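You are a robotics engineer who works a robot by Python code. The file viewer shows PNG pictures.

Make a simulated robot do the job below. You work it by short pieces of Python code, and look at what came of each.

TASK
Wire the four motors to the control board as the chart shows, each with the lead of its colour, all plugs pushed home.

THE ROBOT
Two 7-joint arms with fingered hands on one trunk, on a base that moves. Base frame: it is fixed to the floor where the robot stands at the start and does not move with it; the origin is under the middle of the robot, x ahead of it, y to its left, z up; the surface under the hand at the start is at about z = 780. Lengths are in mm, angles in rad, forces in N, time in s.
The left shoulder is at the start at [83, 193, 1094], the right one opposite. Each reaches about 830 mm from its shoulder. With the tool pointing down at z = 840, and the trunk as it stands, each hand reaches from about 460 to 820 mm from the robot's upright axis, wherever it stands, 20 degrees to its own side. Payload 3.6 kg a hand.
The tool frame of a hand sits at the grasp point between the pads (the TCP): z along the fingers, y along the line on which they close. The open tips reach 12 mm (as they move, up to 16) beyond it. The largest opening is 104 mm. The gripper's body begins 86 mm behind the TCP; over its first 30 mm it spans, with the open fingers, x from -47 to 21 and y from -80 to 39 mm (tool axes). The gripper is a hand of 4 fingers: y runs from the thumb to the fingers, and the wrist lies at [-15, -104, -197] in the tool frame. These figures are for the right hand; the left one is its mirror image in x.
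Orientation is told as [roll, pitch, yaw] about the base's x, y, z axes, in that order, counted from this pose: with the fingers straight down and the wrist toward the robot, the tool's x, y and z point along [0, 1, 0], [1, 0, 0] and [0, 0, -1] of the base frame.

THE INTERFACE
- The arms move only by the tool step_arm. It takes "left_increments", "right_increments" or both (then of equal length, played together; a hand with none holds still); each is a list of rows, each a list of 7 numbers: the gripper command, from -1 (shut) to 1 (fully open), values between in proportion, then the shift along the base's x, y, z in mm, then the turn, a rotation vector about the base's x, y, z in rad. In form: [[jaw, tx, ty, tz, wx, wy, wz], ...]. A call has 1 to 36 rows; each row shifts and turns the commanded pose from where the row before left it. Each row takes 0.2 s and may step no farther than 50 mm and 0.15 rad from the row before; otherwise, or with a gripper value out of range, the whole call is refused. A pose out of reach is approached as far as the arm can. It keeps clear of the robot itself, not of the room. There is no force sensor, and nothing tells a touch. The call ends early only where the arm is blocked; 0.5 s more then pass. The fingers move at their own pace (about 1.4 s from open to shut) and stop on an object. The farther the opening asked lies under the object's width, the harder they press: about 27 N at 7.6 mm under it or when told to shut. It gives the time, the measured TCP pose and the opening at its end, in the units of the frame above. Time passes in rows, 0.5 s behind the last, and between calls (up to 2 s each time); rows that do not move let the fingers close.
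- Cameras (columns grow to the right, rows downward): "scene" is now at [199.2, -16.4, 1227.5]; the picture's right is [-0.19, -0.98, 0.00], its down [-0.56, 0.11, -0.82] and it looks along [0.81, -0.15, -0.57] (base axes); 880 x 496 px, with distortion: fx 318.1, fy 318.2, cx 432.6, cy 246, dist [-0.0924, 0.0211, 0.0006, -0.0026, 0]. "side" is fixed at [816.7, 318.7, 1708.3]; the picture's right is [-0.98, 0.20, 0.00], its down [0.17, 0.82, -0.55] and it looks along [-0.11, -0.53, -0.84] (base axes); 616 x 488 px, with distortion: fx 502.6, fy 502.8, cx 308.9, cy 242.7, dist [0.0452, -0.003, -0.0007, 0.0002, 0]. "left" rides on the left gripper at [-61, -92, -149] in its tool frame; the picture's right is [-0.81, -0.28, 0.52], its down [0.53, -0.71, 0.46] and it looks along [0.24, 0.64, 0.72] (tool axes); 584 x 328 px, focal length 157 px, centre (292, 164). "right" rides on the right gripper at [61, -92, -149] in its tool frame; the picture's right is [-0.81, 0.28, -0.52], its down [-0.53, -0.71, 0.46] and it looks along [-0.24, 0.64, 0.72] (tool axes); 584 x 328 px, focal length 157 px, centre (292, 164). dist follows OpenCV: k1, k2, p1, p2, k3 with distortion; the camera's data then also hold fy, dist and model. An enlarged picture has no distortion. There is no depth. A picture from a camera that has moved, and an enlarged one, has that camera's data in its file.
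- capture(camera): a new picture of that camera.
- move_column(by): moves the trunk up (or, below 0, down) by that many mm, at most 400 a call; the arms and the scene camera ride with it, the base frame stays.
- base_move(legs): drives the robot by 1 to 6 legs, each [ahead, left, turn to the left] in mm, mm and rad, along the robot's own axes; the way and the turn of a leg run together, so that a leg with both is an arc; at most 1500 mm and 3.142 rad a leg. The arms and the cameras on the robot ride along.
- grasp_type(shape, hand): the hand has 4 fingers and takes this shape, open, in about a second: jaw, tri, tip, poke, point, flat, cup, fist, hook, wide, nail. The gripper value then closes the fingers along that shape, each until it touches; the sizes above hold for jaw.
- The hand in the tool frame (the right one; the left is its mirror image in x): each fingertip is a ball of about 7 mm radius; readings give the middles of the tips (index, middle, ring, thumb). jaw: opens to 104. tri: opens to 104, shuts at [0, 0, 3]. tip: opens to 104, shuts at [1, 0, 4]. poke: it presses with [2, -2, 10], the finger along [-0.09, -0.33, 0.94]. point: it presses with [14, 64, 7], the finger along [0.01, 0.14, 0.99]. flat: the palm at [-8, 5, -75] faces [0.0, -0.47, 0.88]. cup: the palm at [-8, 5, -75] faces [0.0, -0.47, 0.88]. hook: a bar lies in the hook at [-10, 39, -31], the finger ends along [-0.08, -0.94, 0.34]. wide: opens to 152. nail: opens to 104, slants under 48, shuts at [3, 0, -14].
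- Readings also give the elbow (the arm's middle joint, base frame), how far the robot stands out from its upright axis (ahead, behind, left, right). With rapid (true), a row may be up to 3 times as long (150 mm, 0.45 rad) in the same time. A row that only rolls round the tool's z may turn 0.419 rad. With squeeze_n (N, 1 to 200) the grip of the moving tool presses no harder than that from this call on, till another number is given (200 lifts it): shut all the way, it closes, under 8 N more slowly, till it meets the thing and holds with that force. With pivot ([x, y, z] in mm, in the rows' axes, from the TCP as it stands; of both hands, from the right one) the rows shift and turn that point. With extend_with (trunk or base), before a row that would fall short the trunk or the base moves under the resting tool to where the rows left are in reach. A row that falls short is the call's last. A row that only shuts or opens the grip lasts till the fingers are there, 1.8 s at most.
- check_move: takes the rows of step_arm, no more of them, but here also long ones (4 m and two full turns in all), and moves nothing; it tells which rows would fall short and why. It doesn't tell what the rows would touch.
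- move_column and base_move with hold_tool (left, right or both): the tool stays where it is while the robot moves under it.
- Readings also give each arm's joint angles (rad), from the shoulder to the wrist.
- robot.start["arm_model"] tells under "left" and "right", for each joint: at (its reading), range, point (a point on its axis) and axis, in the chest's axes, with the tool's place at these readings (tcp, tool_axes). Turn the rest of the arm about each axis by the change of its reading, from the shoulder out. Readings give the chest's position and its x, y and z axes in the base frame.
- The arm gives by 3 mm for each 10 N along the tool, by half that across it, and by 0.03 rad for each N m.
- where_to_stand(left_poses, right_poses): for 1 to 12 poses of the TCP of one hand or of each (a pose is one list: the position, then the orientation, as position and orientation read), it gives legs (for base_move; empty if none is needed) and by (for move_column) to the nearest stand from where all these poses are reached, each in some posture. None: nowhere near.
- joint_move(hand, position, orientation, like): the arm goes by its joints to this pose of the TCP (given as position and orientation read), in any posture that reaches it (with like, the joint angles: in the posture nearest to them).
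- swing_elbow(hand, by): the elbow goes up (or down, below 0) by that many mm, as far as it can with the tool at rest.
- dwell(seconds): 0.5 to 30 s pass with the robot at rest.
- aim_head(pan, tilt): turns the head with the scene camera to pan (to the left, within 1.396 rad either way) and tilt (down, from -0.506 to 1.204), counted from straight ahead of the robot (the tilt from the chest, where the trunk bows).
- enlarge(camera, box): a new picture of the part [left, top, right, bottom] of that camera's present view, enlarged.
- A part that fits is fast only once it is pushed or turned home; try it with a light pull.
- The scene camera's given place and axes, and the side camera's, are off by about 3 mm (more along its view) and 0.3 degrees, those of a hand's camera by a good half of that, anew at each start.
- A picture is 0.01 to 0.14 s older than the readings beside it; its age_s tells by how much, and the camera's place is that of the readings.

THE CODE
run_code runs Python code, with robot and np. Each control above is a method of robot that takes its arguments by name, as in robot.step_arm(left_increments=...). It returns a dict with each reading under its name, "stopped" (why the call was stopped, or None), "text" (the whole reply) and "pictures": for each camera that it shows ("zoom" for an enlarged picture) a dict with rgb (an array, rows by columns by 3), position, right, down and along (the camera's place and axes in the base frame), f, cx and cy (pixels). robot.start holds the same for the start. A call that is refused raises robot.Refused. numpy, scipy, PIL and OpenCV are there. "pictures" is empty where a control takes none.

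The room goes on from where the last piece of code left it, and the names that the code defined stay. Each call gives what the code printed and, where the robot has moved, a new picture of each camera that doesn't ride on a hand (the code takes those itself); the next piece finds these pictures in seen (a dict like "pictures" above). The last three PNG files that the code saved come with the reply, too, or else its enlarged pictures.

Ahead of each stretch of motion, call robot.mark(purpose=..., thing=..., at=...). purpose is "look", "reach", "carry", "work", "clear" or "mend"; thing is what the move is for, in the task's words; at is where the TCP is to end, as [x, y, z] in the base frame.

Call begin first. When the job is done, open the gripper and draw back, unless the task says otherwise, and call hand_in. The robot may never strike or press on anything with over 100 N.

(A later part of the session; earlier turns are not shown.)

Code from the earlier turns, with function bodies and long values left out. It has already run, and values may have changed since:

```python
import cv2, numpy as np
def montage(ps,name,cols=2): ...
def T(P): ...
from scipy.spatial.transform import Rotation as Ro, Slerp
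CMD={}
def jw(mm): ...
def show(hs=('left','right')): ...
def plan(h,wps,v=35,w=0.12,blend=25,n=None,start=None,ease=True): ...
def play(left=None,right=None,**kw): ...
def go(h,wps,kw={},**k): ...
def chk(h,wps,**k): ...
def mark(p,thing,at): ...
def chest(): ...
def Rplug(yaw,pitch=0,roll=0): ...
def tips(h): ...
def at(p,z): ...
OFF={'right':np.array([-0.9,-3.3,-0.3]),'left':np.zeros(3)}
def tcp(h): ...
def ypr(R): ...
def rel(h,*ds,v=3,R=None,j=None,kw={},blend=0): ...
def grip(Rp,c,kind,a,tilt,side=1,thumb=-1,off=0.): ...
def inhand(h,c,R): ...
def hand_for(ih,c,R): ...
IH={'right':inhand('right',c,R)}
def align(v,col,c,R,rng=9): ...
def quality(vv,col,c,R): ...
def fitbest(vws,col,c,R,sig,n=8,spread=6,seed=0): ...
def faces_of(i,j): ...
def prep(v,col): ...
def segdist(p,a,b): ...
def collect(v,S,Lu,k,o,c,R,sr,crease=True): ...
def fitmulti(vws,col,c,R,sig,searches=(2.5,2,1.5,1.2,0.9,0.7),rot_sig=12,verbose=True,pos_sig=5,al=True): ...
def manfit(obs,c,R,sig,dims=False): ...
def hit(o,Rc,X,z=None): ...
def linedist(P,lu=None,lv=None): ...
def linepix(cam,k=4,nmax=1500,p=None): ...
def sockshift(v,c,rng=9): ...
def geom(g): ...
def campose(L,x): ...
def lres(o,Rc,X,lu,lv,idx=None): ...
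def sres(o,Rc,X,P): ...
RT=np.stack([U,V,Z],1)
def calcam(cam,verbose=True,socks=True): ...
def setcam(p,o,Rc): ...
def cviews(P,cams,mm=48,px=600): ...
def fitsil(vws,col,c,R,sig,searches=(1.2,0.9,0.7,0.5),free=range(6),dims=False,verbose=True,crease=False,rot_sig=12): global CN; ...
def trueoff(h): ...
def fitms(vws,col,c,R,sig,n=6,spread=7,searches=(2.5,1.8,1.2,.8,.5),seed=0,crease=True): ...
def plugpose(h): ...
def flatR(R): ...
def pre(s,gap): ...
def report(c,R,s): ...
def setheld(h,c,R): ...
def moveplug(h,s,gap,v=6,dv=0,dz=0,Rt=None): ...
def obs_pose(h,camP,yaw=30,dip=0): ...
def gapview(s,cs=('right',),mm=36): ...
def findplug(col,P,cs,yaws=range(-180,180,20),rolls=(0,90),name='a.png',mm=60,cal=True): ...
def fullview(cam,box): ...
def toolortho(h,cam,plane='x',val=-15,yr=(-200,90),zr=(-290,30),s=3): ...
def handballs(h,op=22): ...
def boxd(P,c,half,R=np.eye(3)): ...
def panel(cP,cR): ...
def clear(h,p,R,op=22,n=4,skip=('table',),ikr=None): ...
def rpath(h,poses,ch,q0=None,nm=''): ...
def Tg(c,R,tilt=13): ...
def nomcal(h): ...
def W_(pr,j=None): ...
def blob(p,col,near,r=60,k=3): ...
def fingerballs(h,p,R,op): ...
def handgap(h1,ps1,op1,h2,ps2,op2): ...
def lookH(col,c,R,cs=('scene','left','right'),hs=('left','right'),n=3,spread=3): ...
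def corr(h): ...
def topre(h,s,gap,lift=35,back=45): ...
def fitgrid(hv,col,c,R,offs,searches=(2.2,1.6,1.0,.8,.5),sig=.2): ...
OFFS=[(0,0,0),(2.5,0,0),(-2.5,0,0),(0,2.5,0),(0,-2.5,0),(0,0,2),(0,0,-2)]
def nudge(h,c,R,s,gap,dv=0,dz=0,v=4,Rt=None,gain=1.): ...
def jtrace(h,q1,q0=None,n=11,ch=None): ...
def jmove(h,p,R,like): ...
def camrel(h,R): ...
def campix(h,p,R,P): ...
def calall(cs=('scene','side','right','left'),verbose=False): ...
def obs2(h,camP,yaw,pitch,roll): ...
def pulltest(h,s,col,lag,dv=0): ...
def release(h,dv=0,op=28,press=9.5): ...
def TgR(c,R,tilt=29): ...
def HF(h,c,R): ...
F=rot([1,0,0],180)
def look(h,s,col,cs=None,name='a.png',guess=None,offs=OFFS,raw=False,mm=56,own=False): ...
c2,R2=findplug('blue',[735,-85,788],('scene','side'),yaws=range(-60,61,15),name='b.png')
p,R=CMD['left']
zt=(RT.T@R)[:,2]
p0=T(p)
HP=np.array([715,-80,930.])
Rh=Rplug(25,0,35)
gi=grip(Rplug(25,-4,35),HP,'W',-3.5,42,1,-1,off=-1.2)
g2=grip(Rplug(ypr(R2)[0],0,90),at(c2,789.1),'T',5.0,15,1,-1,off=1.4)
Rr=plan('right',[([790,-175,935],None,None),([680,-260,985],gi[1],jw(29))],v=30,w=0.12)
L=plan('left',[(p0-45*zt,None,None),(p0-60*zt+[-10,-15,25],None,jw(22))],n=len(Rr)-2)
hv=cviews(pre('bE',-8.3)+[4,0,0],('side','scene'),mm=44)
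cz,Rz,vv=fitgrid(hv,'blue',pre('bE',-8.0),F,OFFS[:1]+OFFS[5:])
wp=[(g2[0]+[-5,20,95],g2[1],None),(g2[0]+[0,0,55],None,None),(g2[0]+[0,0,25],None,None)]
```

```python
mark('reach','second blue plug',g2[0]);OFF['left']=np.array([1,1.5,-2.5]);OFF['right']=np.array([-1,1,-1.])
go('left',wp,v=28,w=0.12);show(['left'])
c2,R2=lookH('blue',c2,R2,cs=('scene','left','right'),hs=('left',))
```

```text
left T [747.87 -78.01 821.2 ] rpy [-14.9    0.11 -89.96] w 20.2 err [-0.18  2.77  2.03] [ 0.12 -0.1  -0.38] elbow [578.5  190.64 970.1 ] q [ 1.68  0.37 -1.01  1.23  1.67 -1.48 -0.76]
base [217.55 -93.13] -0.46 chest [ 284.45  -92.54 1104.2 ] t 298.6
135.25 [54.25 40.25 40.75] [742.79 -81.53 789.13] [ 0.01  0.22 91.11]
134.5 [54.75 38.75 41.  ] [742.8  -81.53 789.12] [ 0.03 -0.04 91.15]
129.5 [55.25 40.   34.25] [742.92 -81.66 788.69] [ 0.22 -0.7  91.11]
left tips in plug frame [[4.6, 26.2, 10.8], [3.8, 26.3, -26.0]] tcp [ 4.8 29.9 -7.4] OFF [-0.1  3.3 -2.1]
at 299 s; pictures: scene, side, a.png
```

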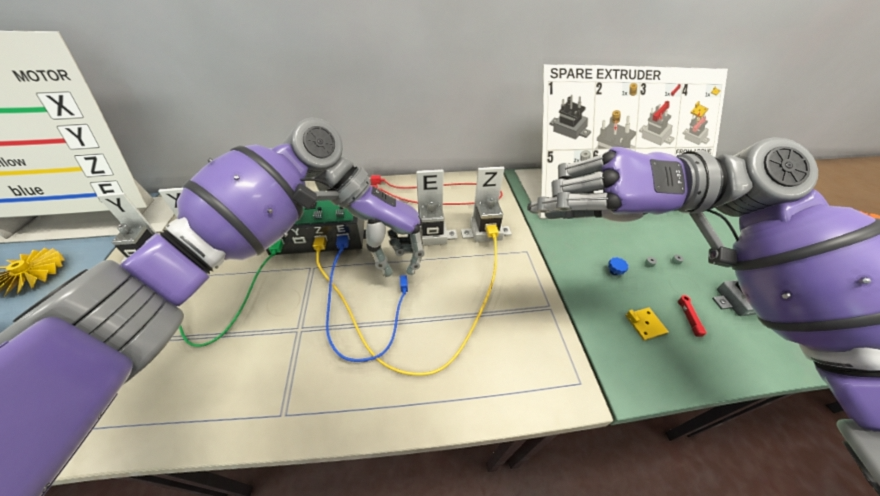

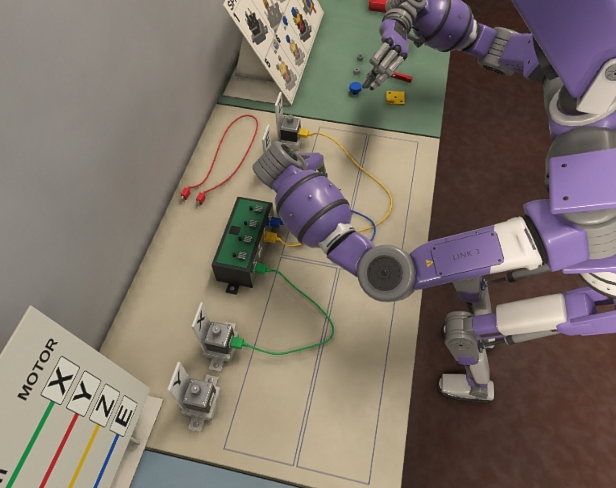

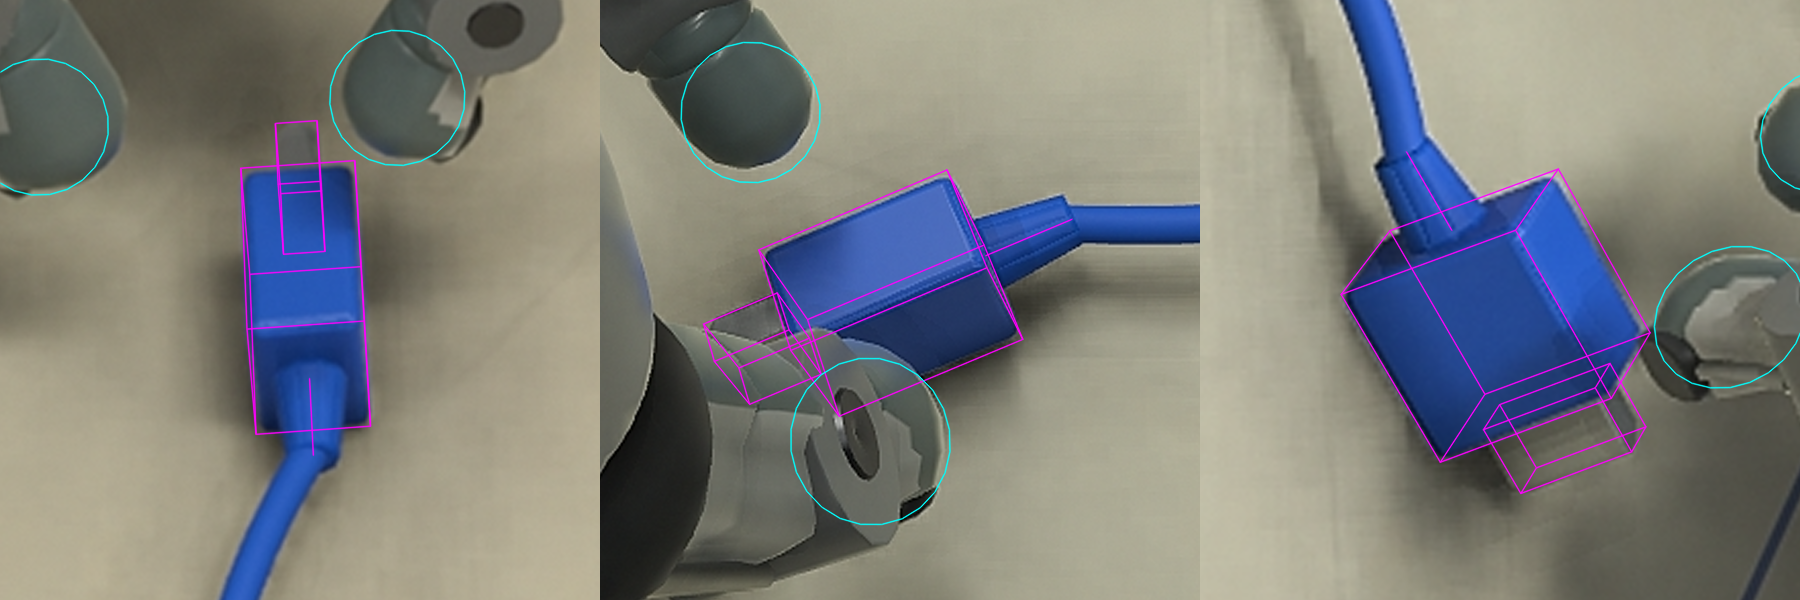

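```python
g2=grip(Rplug(0,0,90),at(c2,789.1),'T',5.0,15,1,-1,off=1.4);d=corr('left')+[0,1.0,0]
go('left',[(g2[0]+d+[0,0,17],g2[1],None),(g2[0]+d,None,None)],v=9,blend=4);show(['left'])
c2,R2=lookH('blue',c2,R2,cs=('scene','left','right'),hs=('left',))
```

```text
left T [749.31 -86.13 794.2 ] rpy [-14.9    0.11 -89.96] w 20.2 err [ 0.23  0.49 -0.03] [ 0.11 -0.1   0.04] elbow [574.32 178.69 961.4 ] q [ 1.64  0.34 -1.02  1.18  1.64 -1.45 -0.8 ]
base [217.55 -93.13] -0.46 chest [ 284.45  -92.54 1104.2 ] t 300.0
118.25 [53.5  50.25 14.5 ] [742.85 -81.3  789.27] [-0.31  0.21 90.73]
118.25 [53.5  50.25 14.5 ] [742.85 -81.3  789.27] [-0.31  0.21 90.73]
118.25 [53.5  50.25 14.5 ] [742.85 -81.3  789.27] [-0.3   0.21 90.73]
left tips in plug frame [[6.3, -0.9, 20.3], [5.2, -0.6, -16.5]] tcp [6.4 2.8 2.1] OFF [-0.1  2.7 -2.2]
at 300 s; pictures: scene, side, a.png
```

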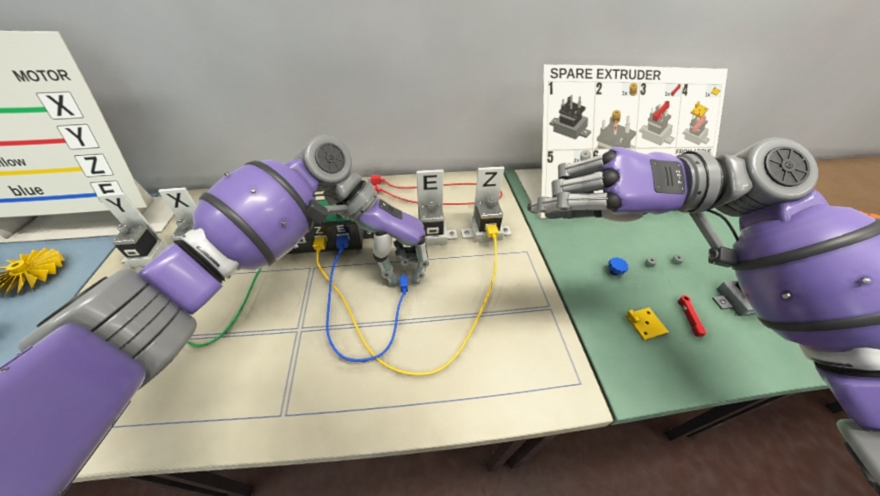

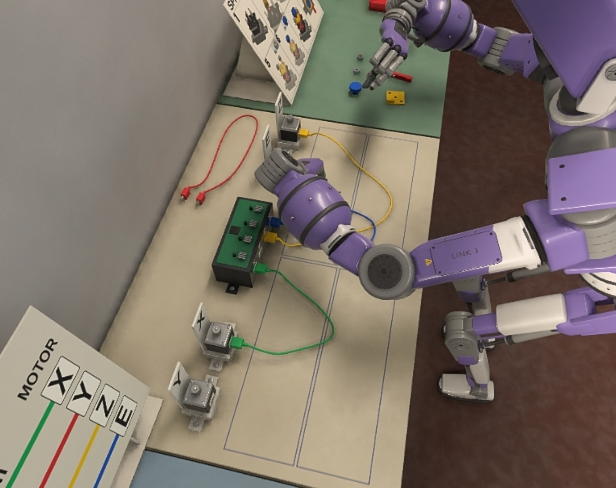

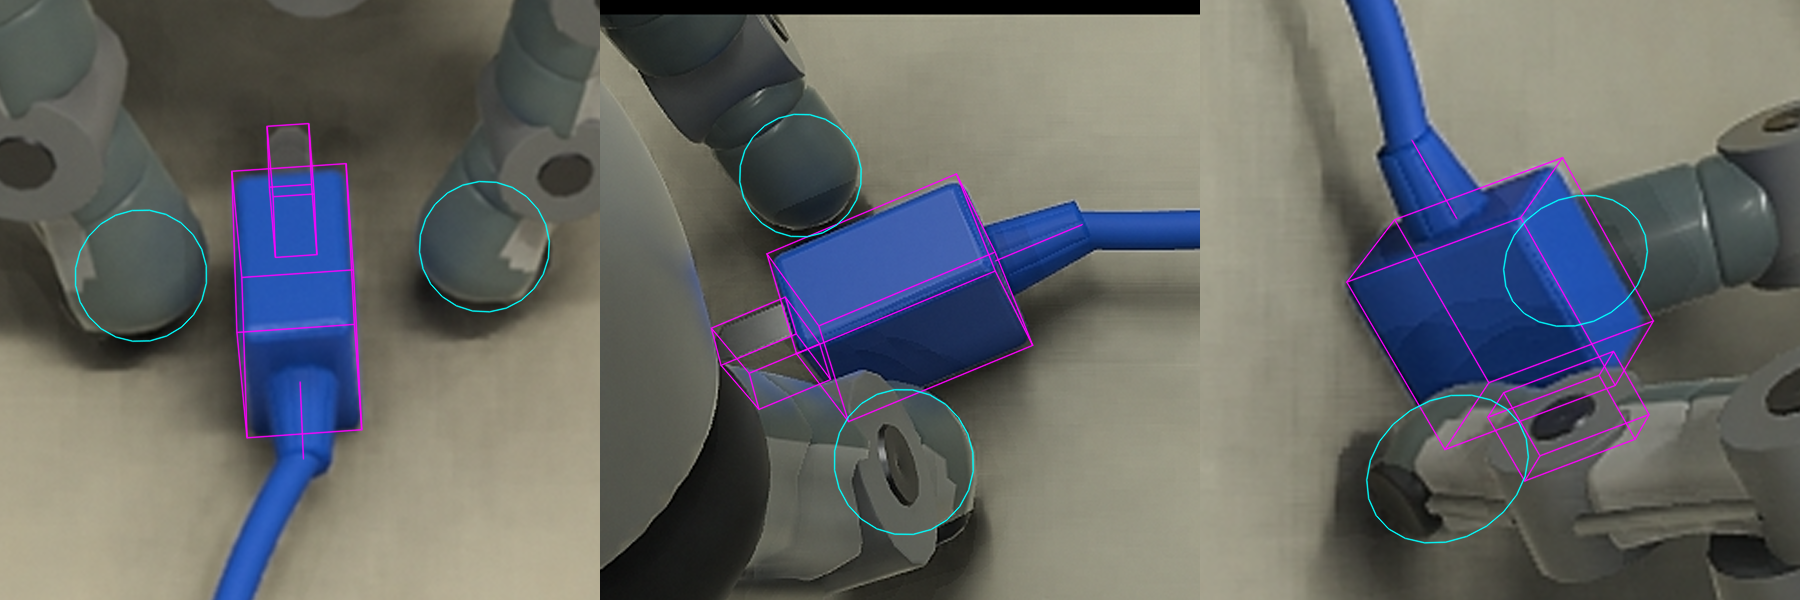

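```python
rel('left',[0,1.8,1.6],v=3,j=jw(18),kw=dict(squeeze_n=14));play(left=[[-1,0,0,0,0,0,0]],squeeze_n=14)
c2,R2=lookH('blue',c2,R2,cs=('scene','left','right'),hs=('left',));IH['left']=inhand('left',c2-OFF['left'],R2)
tp=(tips('left')[[0,3]]+OFF['left']-c2)@R2;assert abs(tp[0,2]-tp[1,2])>17 and 2<tp[:,0].mean()<8.5
mark('carry','second blue plug to the hand-over',HP)
pL,RL=hand_for(IH['left'],HP,Rh);p0=T(CMD['left'][0])
gi=grip(Rplug(25,-2,35),HP,'W',-3.5,42,1,-1,off=-1.2);zt=(RT.T@gi[1])[:,2]
L=plan('left',[(p0+[-5,0,45],None,None),(pL,RL,None)],v=25,w=0.1)
Rr=plan('right',[(gi[0]-80*zt,gi[1],jw(29)),(gi[0]-28*zt,None,None)],n=len(L)+2)
play(left=L,right=Rr);show()
cH,RH=lookH('blue',*plugpose('left'),n=5,spread=5)
```

```text
73.5 [22.75 37.25 13.5 ] [743.02 -82.93 788.87] [-3.92  0.37 92.63]
72.5 [22.  37.  13.5] [743.   -82.93 788.88] [-3.92  0.3  92.72]
72.5 [22.  37.  13.5] [743.01 -82.93 788.88] [-3.92  0.29 92.73]
left tips in plug frame [[5.3, 3.2, 10.5], [5.3, 4.8, -12.2]] tcp [ 6.6  5.5 -2.3] OFF [ 0.2  3.  -2.5]
left T [719.15 -70.16 930.9 ] rpy [-20.34 -57.12 -57.87] w 14.7 err [ 0.62  1.79 -0.31] [ 0.28 -0.07  0.1 ] elbow [427.1  265.73 860.  ] q [ 0.96  0.6  -0.38  1.84  2.09 -0.8  -0.97]
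right T [ 697.21 -102.88  945.7 ] rpy [-44.52 -35.07 116.42] w 27.3 err [-0.21 -0.48 -1.8 ] [ 0.11 -0.02 -0.02] elbow [ 446.88 -462.68  883.  ] q [ 1.09  0.64 -0.44  2.01  1.85 -0.95 -1.41]
base [217.59 -93.22] -0.46 chest [ 284.49  -92.63 1104.2 ] t 305.3
94.0 [28. 35. 31.] [716.11 -76.97 929.12] [27.92 -1.14 30.05]
94.0 [28. 35. 31.] [716.11 -76.97 929.12] [27.92 -1.14 30.05]
94.0 [28. 35. 31.] [716.11 -76.97 929.12] [27.92 -1.14 30.05]
left tips in plug frame [[4.6, 0.1, 10.6], [4.5, 2.4, -12.3]] tcp [ 6.2  3.4 -2. ] OFF [ 0.6 -0.4 -1.7]
right tips in plug frame [[-25.5, 19.0, 19.0], [-28.0, -23.1, 16.4]] tcp [-29.1  -2.1  19.6] OFF [-1.7  1.8 -1.2]
at 305 s; pictures: scene, side, a.png
```

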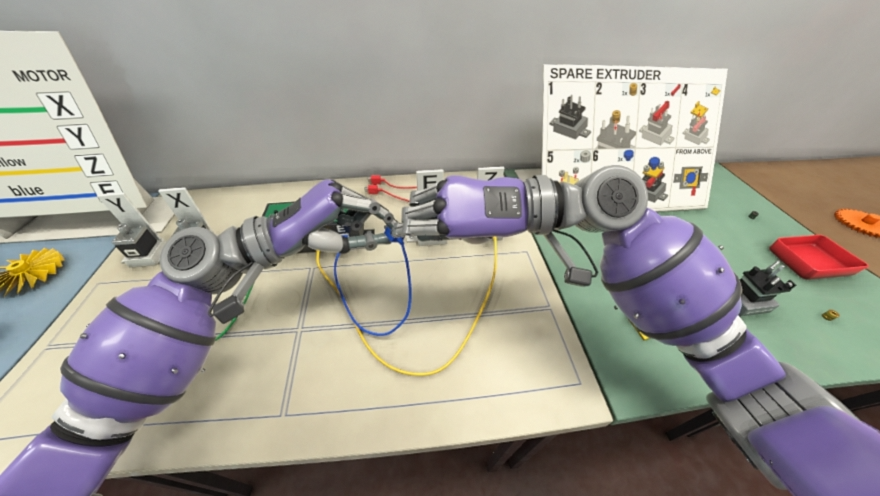

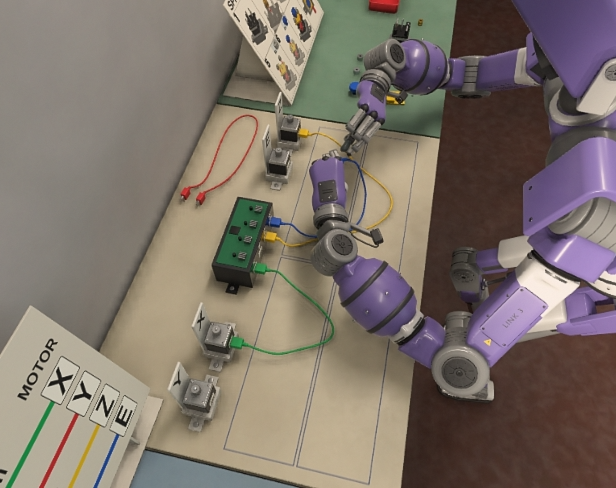

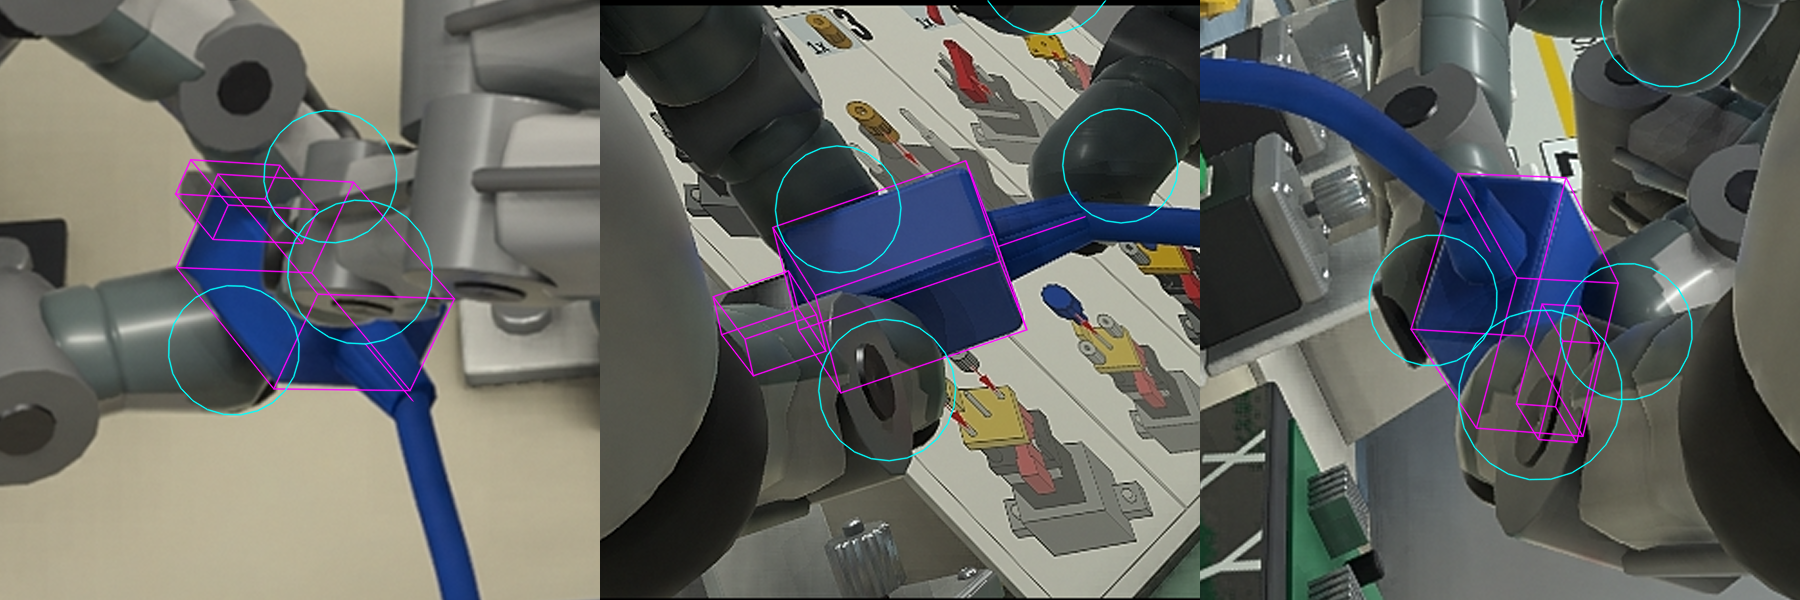

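```python
gi=grip(RH,cH,'W',-5.0,42,1,-1,off=0.3);zt=(RT.T@gi[1])[:,2]
mark('reach','second blue plug: take it over by its narrow sides',gi[0])
d=corr('right')+0.4*RH[:,1];go('right',[(gi[0]-16*zt+d,gi[1],None),(gi[0]+d,None,None)],v=8,blend=4,kw=dict(squeeze_n=200));show(['right'])
cH,RH=lookH('blue',cH,RH,cs=('left','right'))
```

```text
right T [712.91 -83.14 934.2 ] rpy [-43.2  -30.19 118.6 ] w 27.3 err [ 1.08 -0.17 -0.68] [0.09 0.16 0.08] elbow [ 474.78 -444.49  889.3 ] q [ 1.2   0.58 -0.53  1.92  1.8  -1.02 -1.42]
base [217.55 -93.13] -0.46 chest [ 284.58  -92.59 1104.2 ] t 306.7
59.25 [20.25 39.  ] [716.07 -77.07 928.75] [30.39 -0.03 29.88]
59.25 [20.25 39.  ] [716.07 -77.07 928.75] [30.4  -0.02 29.89]
59.25 [20.25 39.  ] [716.07 -77.07 928.75] [30.37 -0.03 29.92]
left tips in plug frame [[4.2, 0.2, 10.7], [5.0, 2.6, -12.1]] tcp [ 6.3  3.5 -1.8] OFF [ 0.3 -0.3 -1.9]
right tips in plug frame [[-2.8, 22.1, 2.5], [-5.1, -20.1, 3.3]] tcp [-6.3  1.1  4.9] OFF [-1.5  1.6 -0.7]
at 307 s; pictures: scene, side, a.png
```

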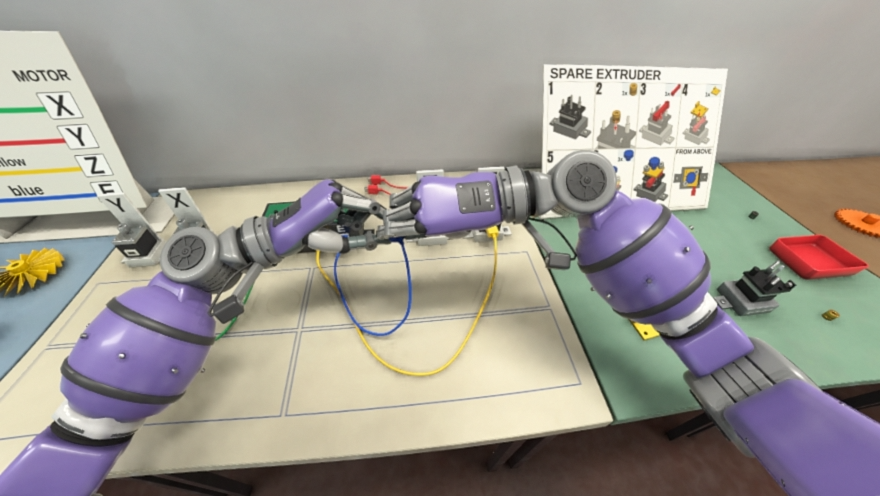

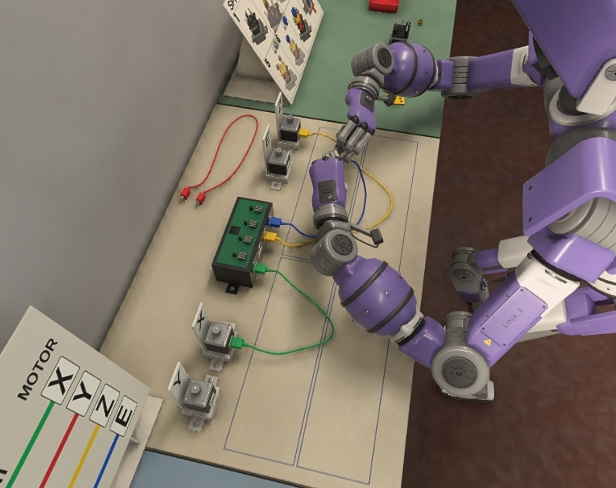

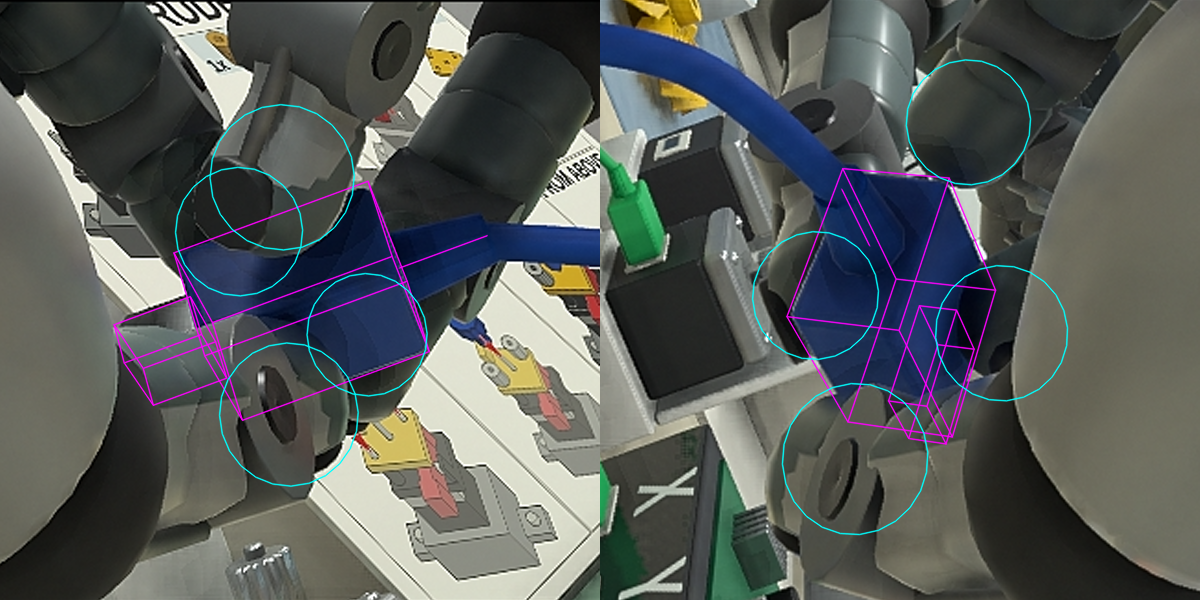

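```python
rel('right',RH@np.array([-1.0,-1.0,-2.2]),v=3,j=jw(25))
play(right=[[-1,0,0,0,0,0,0]],squeeze_n=200);show(['right'])
cH,RH=lookH('blue',cH,RH,cs=('left','right'))
tp=(tips('right')[[0,3]]+OFF['right']-cH)@RH;assert 24<tp[0,1]-tp[1,1]<30 and -8<tp[:,0].mean()<-1 and abs(tp[:,2].mean()-0.7)<2.5
p,R=CMD['left'];zt=(RT.T@R)[:,2];p0=T(p)
mark('clear','second blue plug: presenting hand lets go',p0-45*zt)
play(left=[[jw(24),0,0,0,0,0,0]]);go('left',[(p0-45*zt,None,None)],v=20)
cH,RH=lookH('blue',cH,RH,cs=('left','right','scene'),hs=('right',),n=4);IH['right']=inhand('right',cH-OFF['right'],RH)
ob=obs2('left',[730,165,885],25,-60,35);rpath('left',[ob],chest());wp=topre('right','mE',10);print(handgap('right',(wp[-1][0],wp[0][1]),14,'left',ob,24))
```

```text
right T [711.64 -83.49 932.8 ] rpy [-43.2  -30.19 118.49] w 17.9 err [ 0.79 -0.21  0.32] [ 0.09  0.16 -0.03] elbow [ 472.72 -444.54  887.7 ] q [ 1.19  0.58 -0.53  1.92  1.8  -1.02 -1.43]
base [217.55 -93.13] -0.46 chest [ 284.49  -92.63 1104.2 ] t 308.6
45.5 [23.75 21.75] [715.5  -77.13 929.42] [26.8  -0.97 28.33]
45.0 [23.75 21.25] [715.5  -77.12 929.42] [26.8  -0.96 28.3 ]
44.25 [23.75 20.5 ] [715.47 -77.05 929.4 ] [27.16 -0.72 28.6 ]
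left tips in plug frame [[6.0, 0.9, 8.5], [4.6, 3.1, -12.5]] tcp [ 6.4  3.9 -2.2] OFF [ 0.2 -0.3 -1.8]
right tips in plug frame [[-4.4, 12.5, 0.8], [-4.7, -13.9, 0.1]] tcp [-5.7 -1.2  2.9] OFF [-0.2  1.6 -1.4]
72.75 [38.   25.    9.75] [715.44 -76.35 929.76] [27.84 -1.04 27.24]
72.75 [38.   25.    9.75] [715.44 -76.35 929.76] [27.84 -1.04 27.24]
72.75 [38.   25.    9.75] [715.44 -76.35 929.76] [27.84 -1.04 27.24]
right tips in plug frame [[-4.8, 12.2, 1.0], [-4.9, -14.6, 1.0]] tcp [-6.3 -1.5  2.9] OFF [-0.1  1.5 -1.3]
 0 [830.   9. 895.] err 0.0 marg 0.8 [ 1.15  0.5  -0.23  1.49  1.82 -1.21 -1.97] elb [478. 242. 876.] wr [753. 208. 962.] [(17, 'board'), (100, 'motX')]
(np.float64(95.2), 34, 4)
at 312 s; pictures: scene, side, a.png
```

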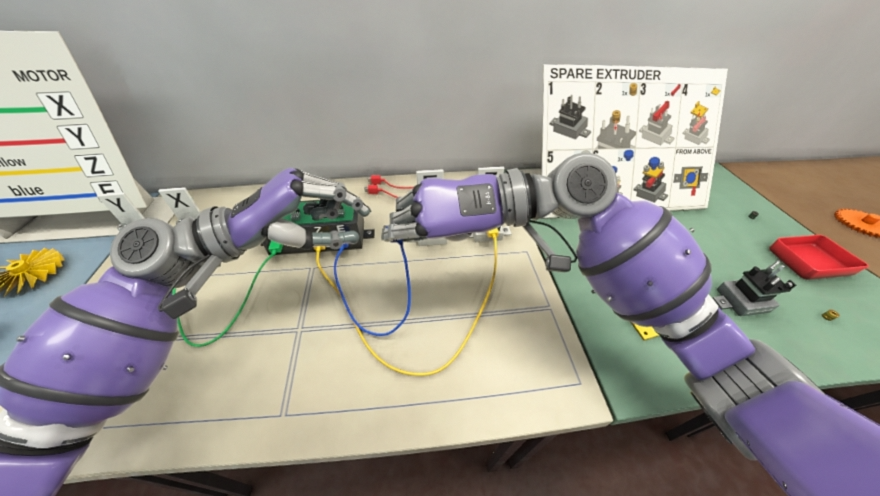

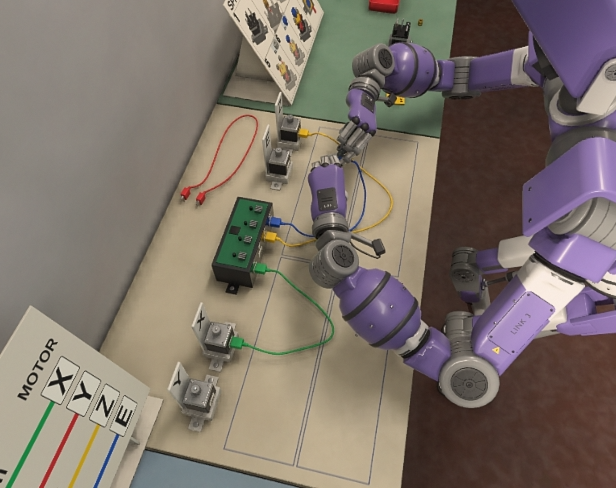

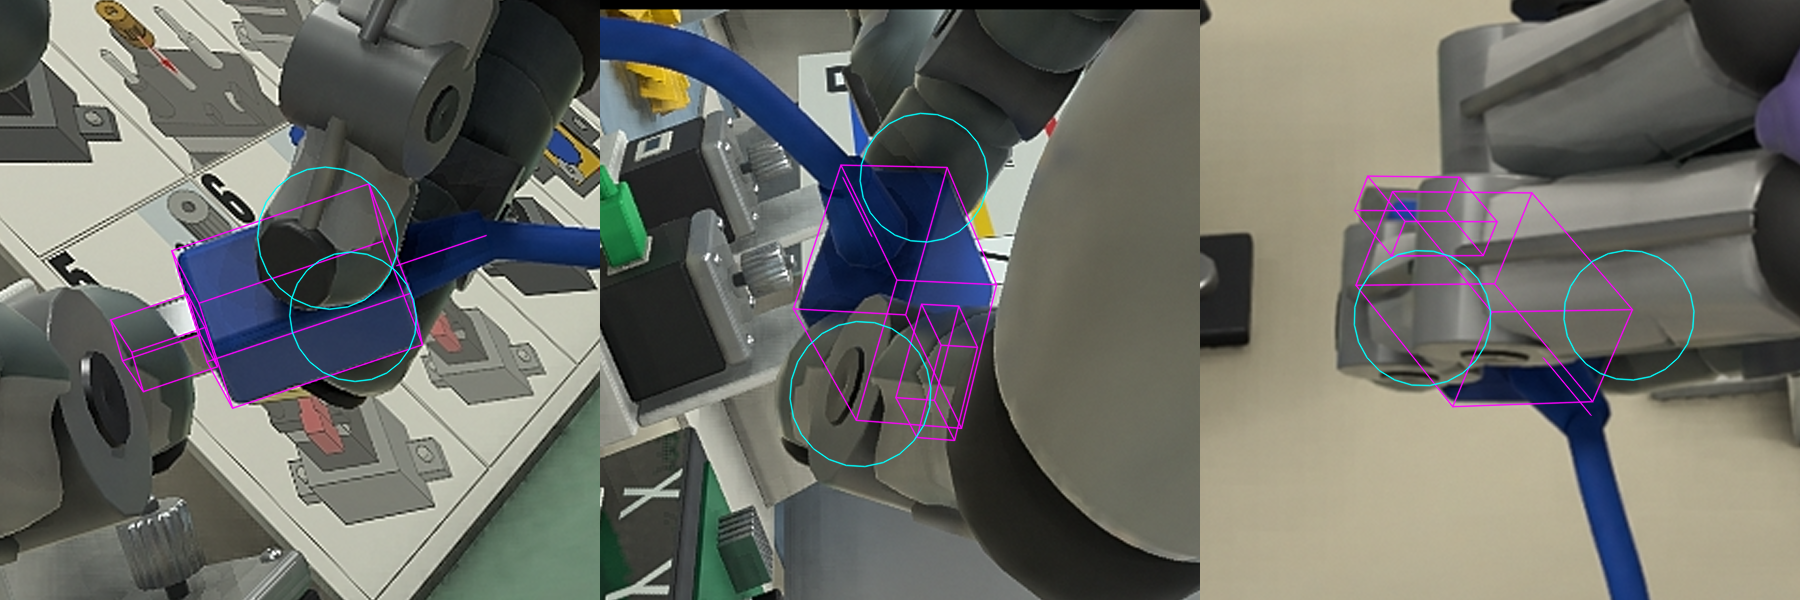

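```python
ob=obs2('left',[728,185,887],25,-60,35)
mark('carry','second blue plug to motor E',wp[-1][0])
Rr=plan('right',wp,v=25,w=0.1,blend=15);L=plan('left',[(ob[0]+[-55,15,45],Ro.from_matrix([CMD['left'][1],ob[1]]).mean().as_matrix(),None),(ob[0],ob[1],None)],n=len(Rr)+1)
play(left=L,right=Rr);show()
c,R=look('right','mE','blue')
```

```text
left T [828.32  30.33 896.9 ] rpy [  56.67  -24.24 -116.03] w 24.2 err [0.75 1.48 0.39] [-0.05  0.04  0.01] elbow [473.6  261.23 887.5 ] q [ 1.16  0.57 -0.26  1.47  1.91 -1.2  -2.  ]
right T [ 801.52 -143.28  818.9 ] rpy [-41.94  -2.86  90.41] w 16.7 err [-2.8  -0.82  0.44] [-0.1  -0.02  0.28] elbow [ 480.45 -448.09  895.  ] q [ 1.24  0.61 -0.76  1.87  0.95 -0.92 -0.98]
base [217.59 -93.22] -0.46 chest [ 284.49  -92.63 1104.6 ] t 314.7
left socket shift [0. 0.] 0.61
55.25 [31.75 23.5 ] [ 808.37 -139.27  815.42] [-1.84  0.82  4.19]
55.25 [31.75 23.5 ] [ 808.37 -139.27  815.42] [-1.84  0.82  4.19]
55.25 [31.75 23.5 ] [ 808.37 -139.27  815.42] [-1.84  0.82  4.19]
tip - socket [-12.31   1.04  -0.41] yaw,pitch,roll [-1.84  0.82  4.19]
tcp [ 802.03 -140.83  818.33] cmd-tcp [ 2.29 -1.63  0.13] OFF [ 0.51  2.45 -0.57]
at 315 s; pictures: scene, side, a.png
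```

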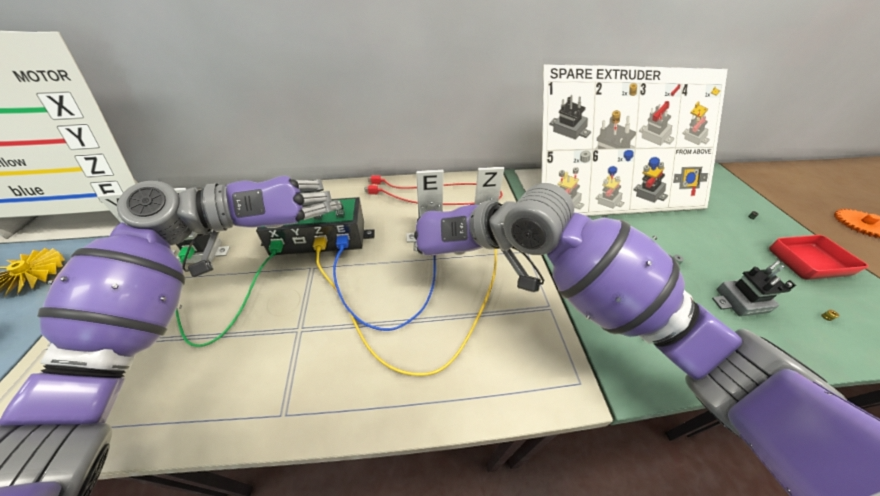

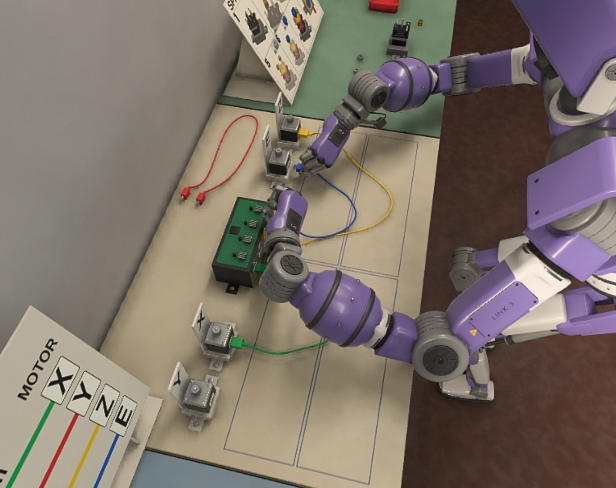

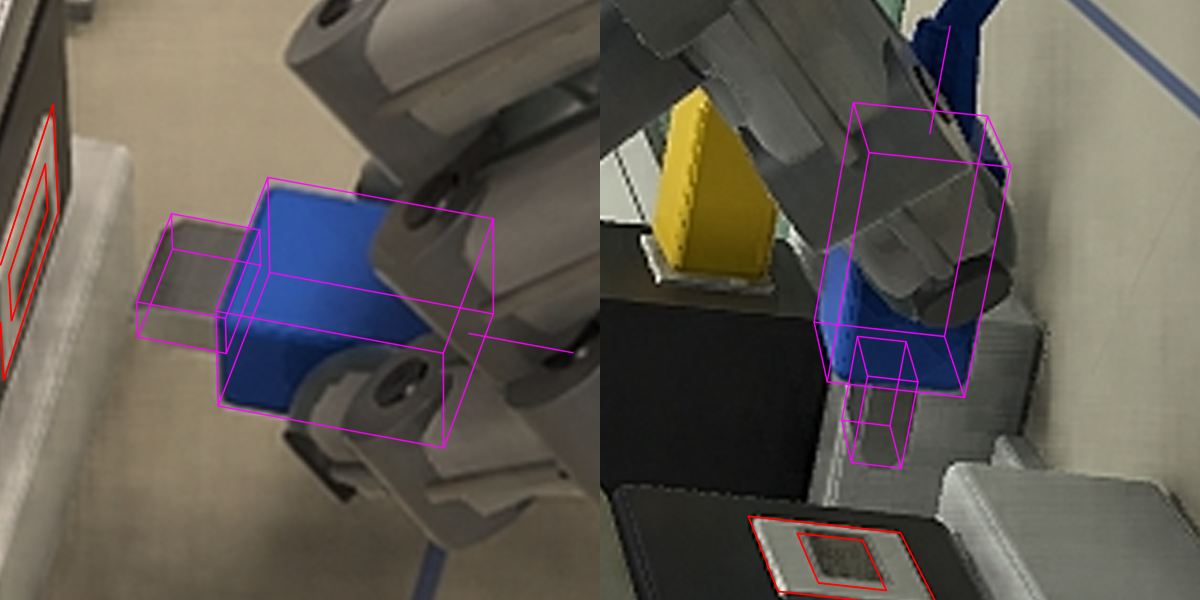

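```python
nudge('right',c,Rplug(-1.5,0.6,3.2),'mE',2.5,dv=0.15);show(['right'])
c,R=look('right','mE','blue')
```

```text
right T [ 813.76 -142.95  820.6 ] rpy [-42.46   0.17  91.79] w 16.7 err [-0.38  1.02  1.98] [ 0.08 -0.02  0.13] elbow [ 490.45 -442.3   902.3 ] q [ 1.28  0.59 -0.79  1.82  0.96 -0.95 -1.03]
base [217.59 -93.22] -0.46 chest [ 284.4   -92.68 1104.6 ] t 316.0
left socket shift [0.09 0.09] 0.45
55.5 [28.75 26.75] [ 819.33 -139.84  816.36] [-0.83  0.15 -0.88]
55.5 [28.75 26.75] [ 819.33 -139.84  816.36] [-0.83  0.15 -0.88]
55.5 [28.75 26.75] [ 819.33 -139.84  816.36] [-0.83  0.15 -0.88]
tip - socket [-1.33  0.81  0.75] yaw,pitch,roll [-0.83  0.15 -0.88]
tcp [ 813.01 -141.39  819.29] cmd-tcp [ 1.13 -2.58 -0.67] OFF [-0.75  1.56 -1.31]
at 316 s; pictures: scene, side, a.png
```

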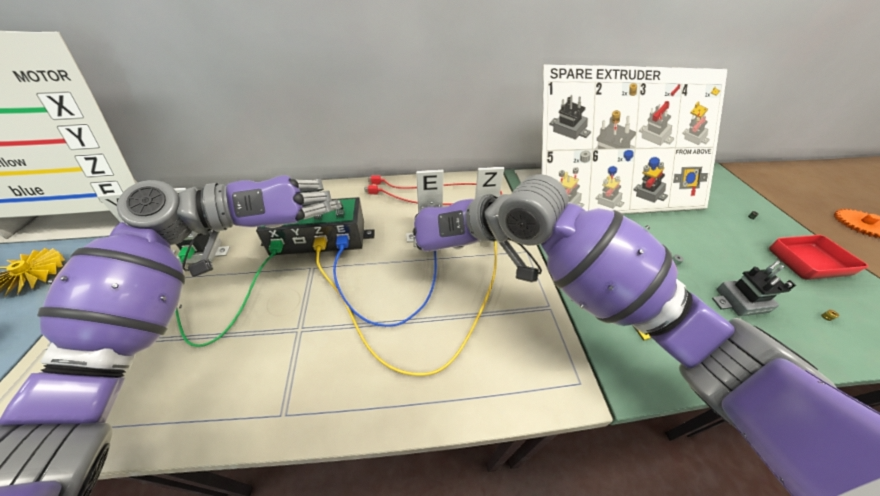

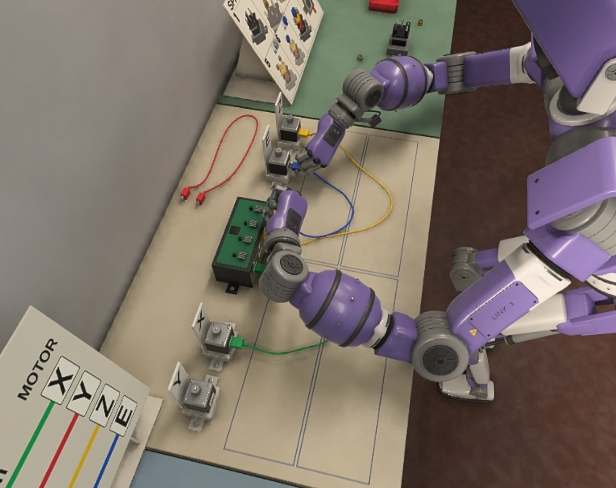

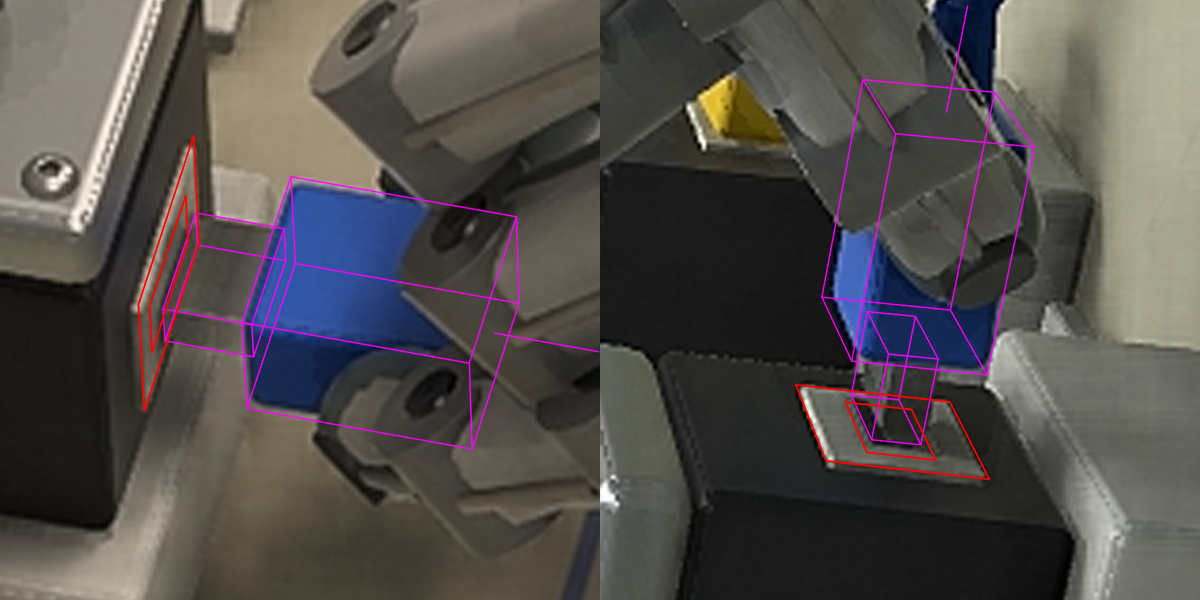

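```python
mark('work','second blue plug into motor E',tcp('right')+[10,0,0]);U0=T(CMD['right'][0])+[9.7,0,0]
rel('right',[0.5,-0.6,-0.5],[7.5,-0.4,0],v=2);show(['right'])
c,R=look('right','mE','blue',guess=(c+[4,-0.5,-0.5],np.eye(3)),raw=True)
```

```text
right T [ 818.05 -143.99  819.2 ] rpy [-42.34   0.06  91.84] w 16.7 err [-4.08  0.99  1.08] [0.19 0.1  0.18] elbow [ 494.55 -441.67  904.  ] q [ 1.29  0.58 -0.79  1.8   0.98 -0.95 -1.05]
base [217.46 -93.17] -0.46 chest [ 283.88  -91.27 1105.6 ] t 317.5
left socket shift [0.19 0.56] 0.42
56.75 [29.75 27.  ] [ 822.85 -139.63  816.1 ] [-0.47 -1.08  0.35]
56.75 [29.75 27.  ] [ 822.85 -139.63  816.1 ] [-0.47 -1.09  0.35]
56.75 [29.75 27.  ] [ 822.85 -139.63  816.1 ] [-0.47 -1.09  0.35]
tip - socket [2.18 1.15 0.91] yaw,pitch,roll [-0.47 -1.08  0.35]
tcp [ 817.31 -142.42  817.89] cmd-tcp [ 4.83 -2.55  0.23] OFF [-0.75  1.56 -1.31]
at 318 s; pictures: scene, side, a.png
```

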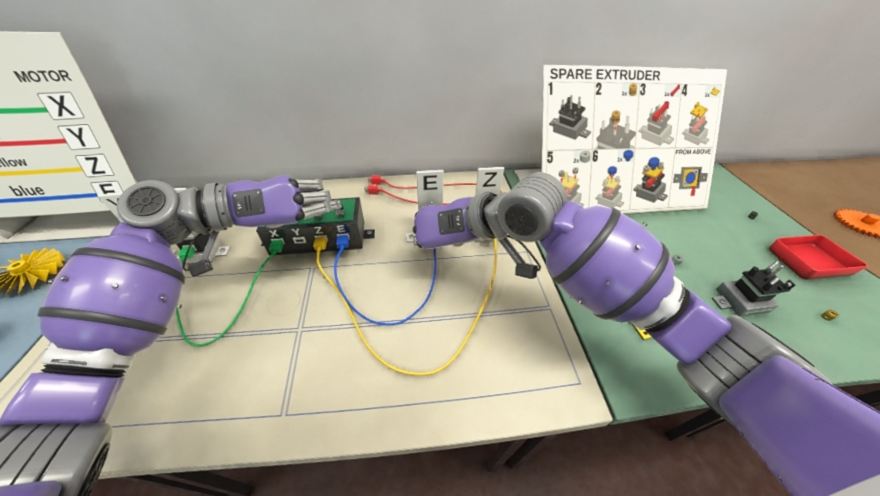

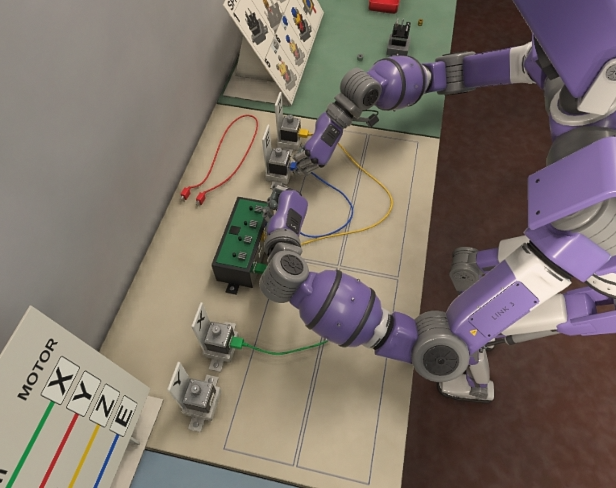

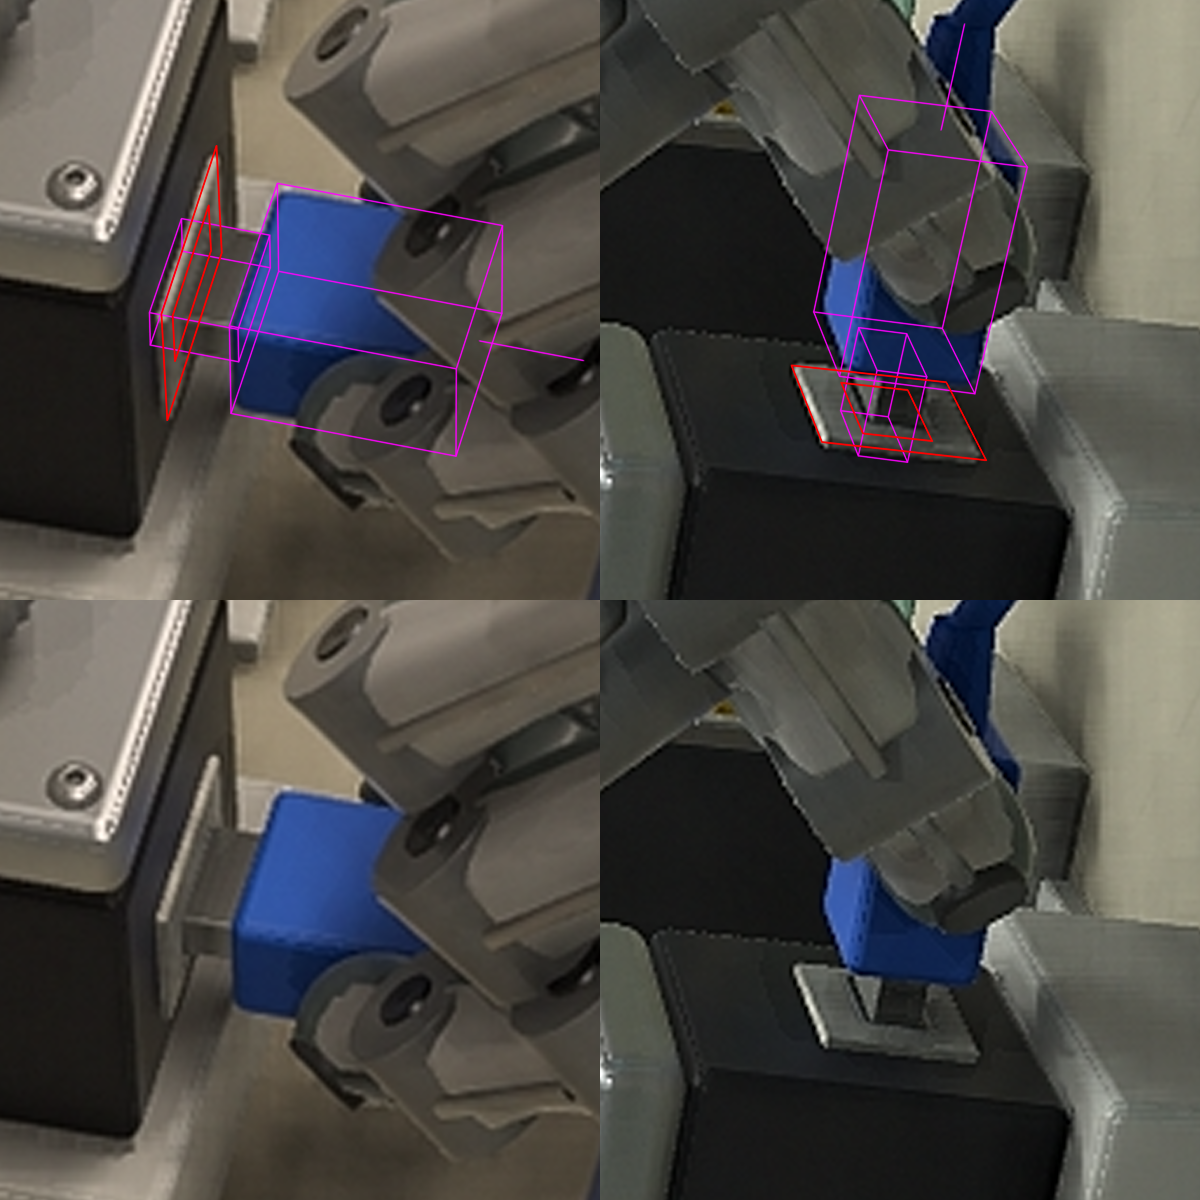

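```python
rel('right',[12,-1.6,-0.3],v=2.5);show(['right'])
c,R=look('right','mE','blue',guess=(pre('mE',-8.2),np.eye(3)),raw=True)
```

```text
right T [ 825.73 -144.49  820.1 ] rpy [-42.11   0.06  92.24] w 17.2 err [-8.4   2.08  2.28] [0.18 0.33 0.58] elbow [ 499.26 -438.47  904.5 ] q [ 1.32  0.57 -0.79  1.75  1.01 -0.94 -1.08]
base [217.46 -93.17] -0.46 chest [ 281.79  -91.98 1104.8 ] t 319.2
left socket shift [0.19 0.56] 0.36
48.75 [28.25 20.5 ] [ 828.83 -140.12  815.37] [ 0.46 -0.79  4.14]
48.75 [28.25 20.5 ] [ 828.83 -140.12  815.37] [ 0.46 -0.78  4.13]
48.5 [28.25 20.25] [ 828.84 -140.14  815.35] [ 0.53 -0.79  4.3 ]
tip - socket [8.16 0.97 0.08] yaw,pitch,roll [ 0.46 -0.79  4.14]
tcp [ 824.99 -142.93  818.79] cmd-tcp [ 9.15 -3.64 -0.97] OFF [-0.75  1.56 -1.31]
at 319 s; pictures: scene, side, a.png
```

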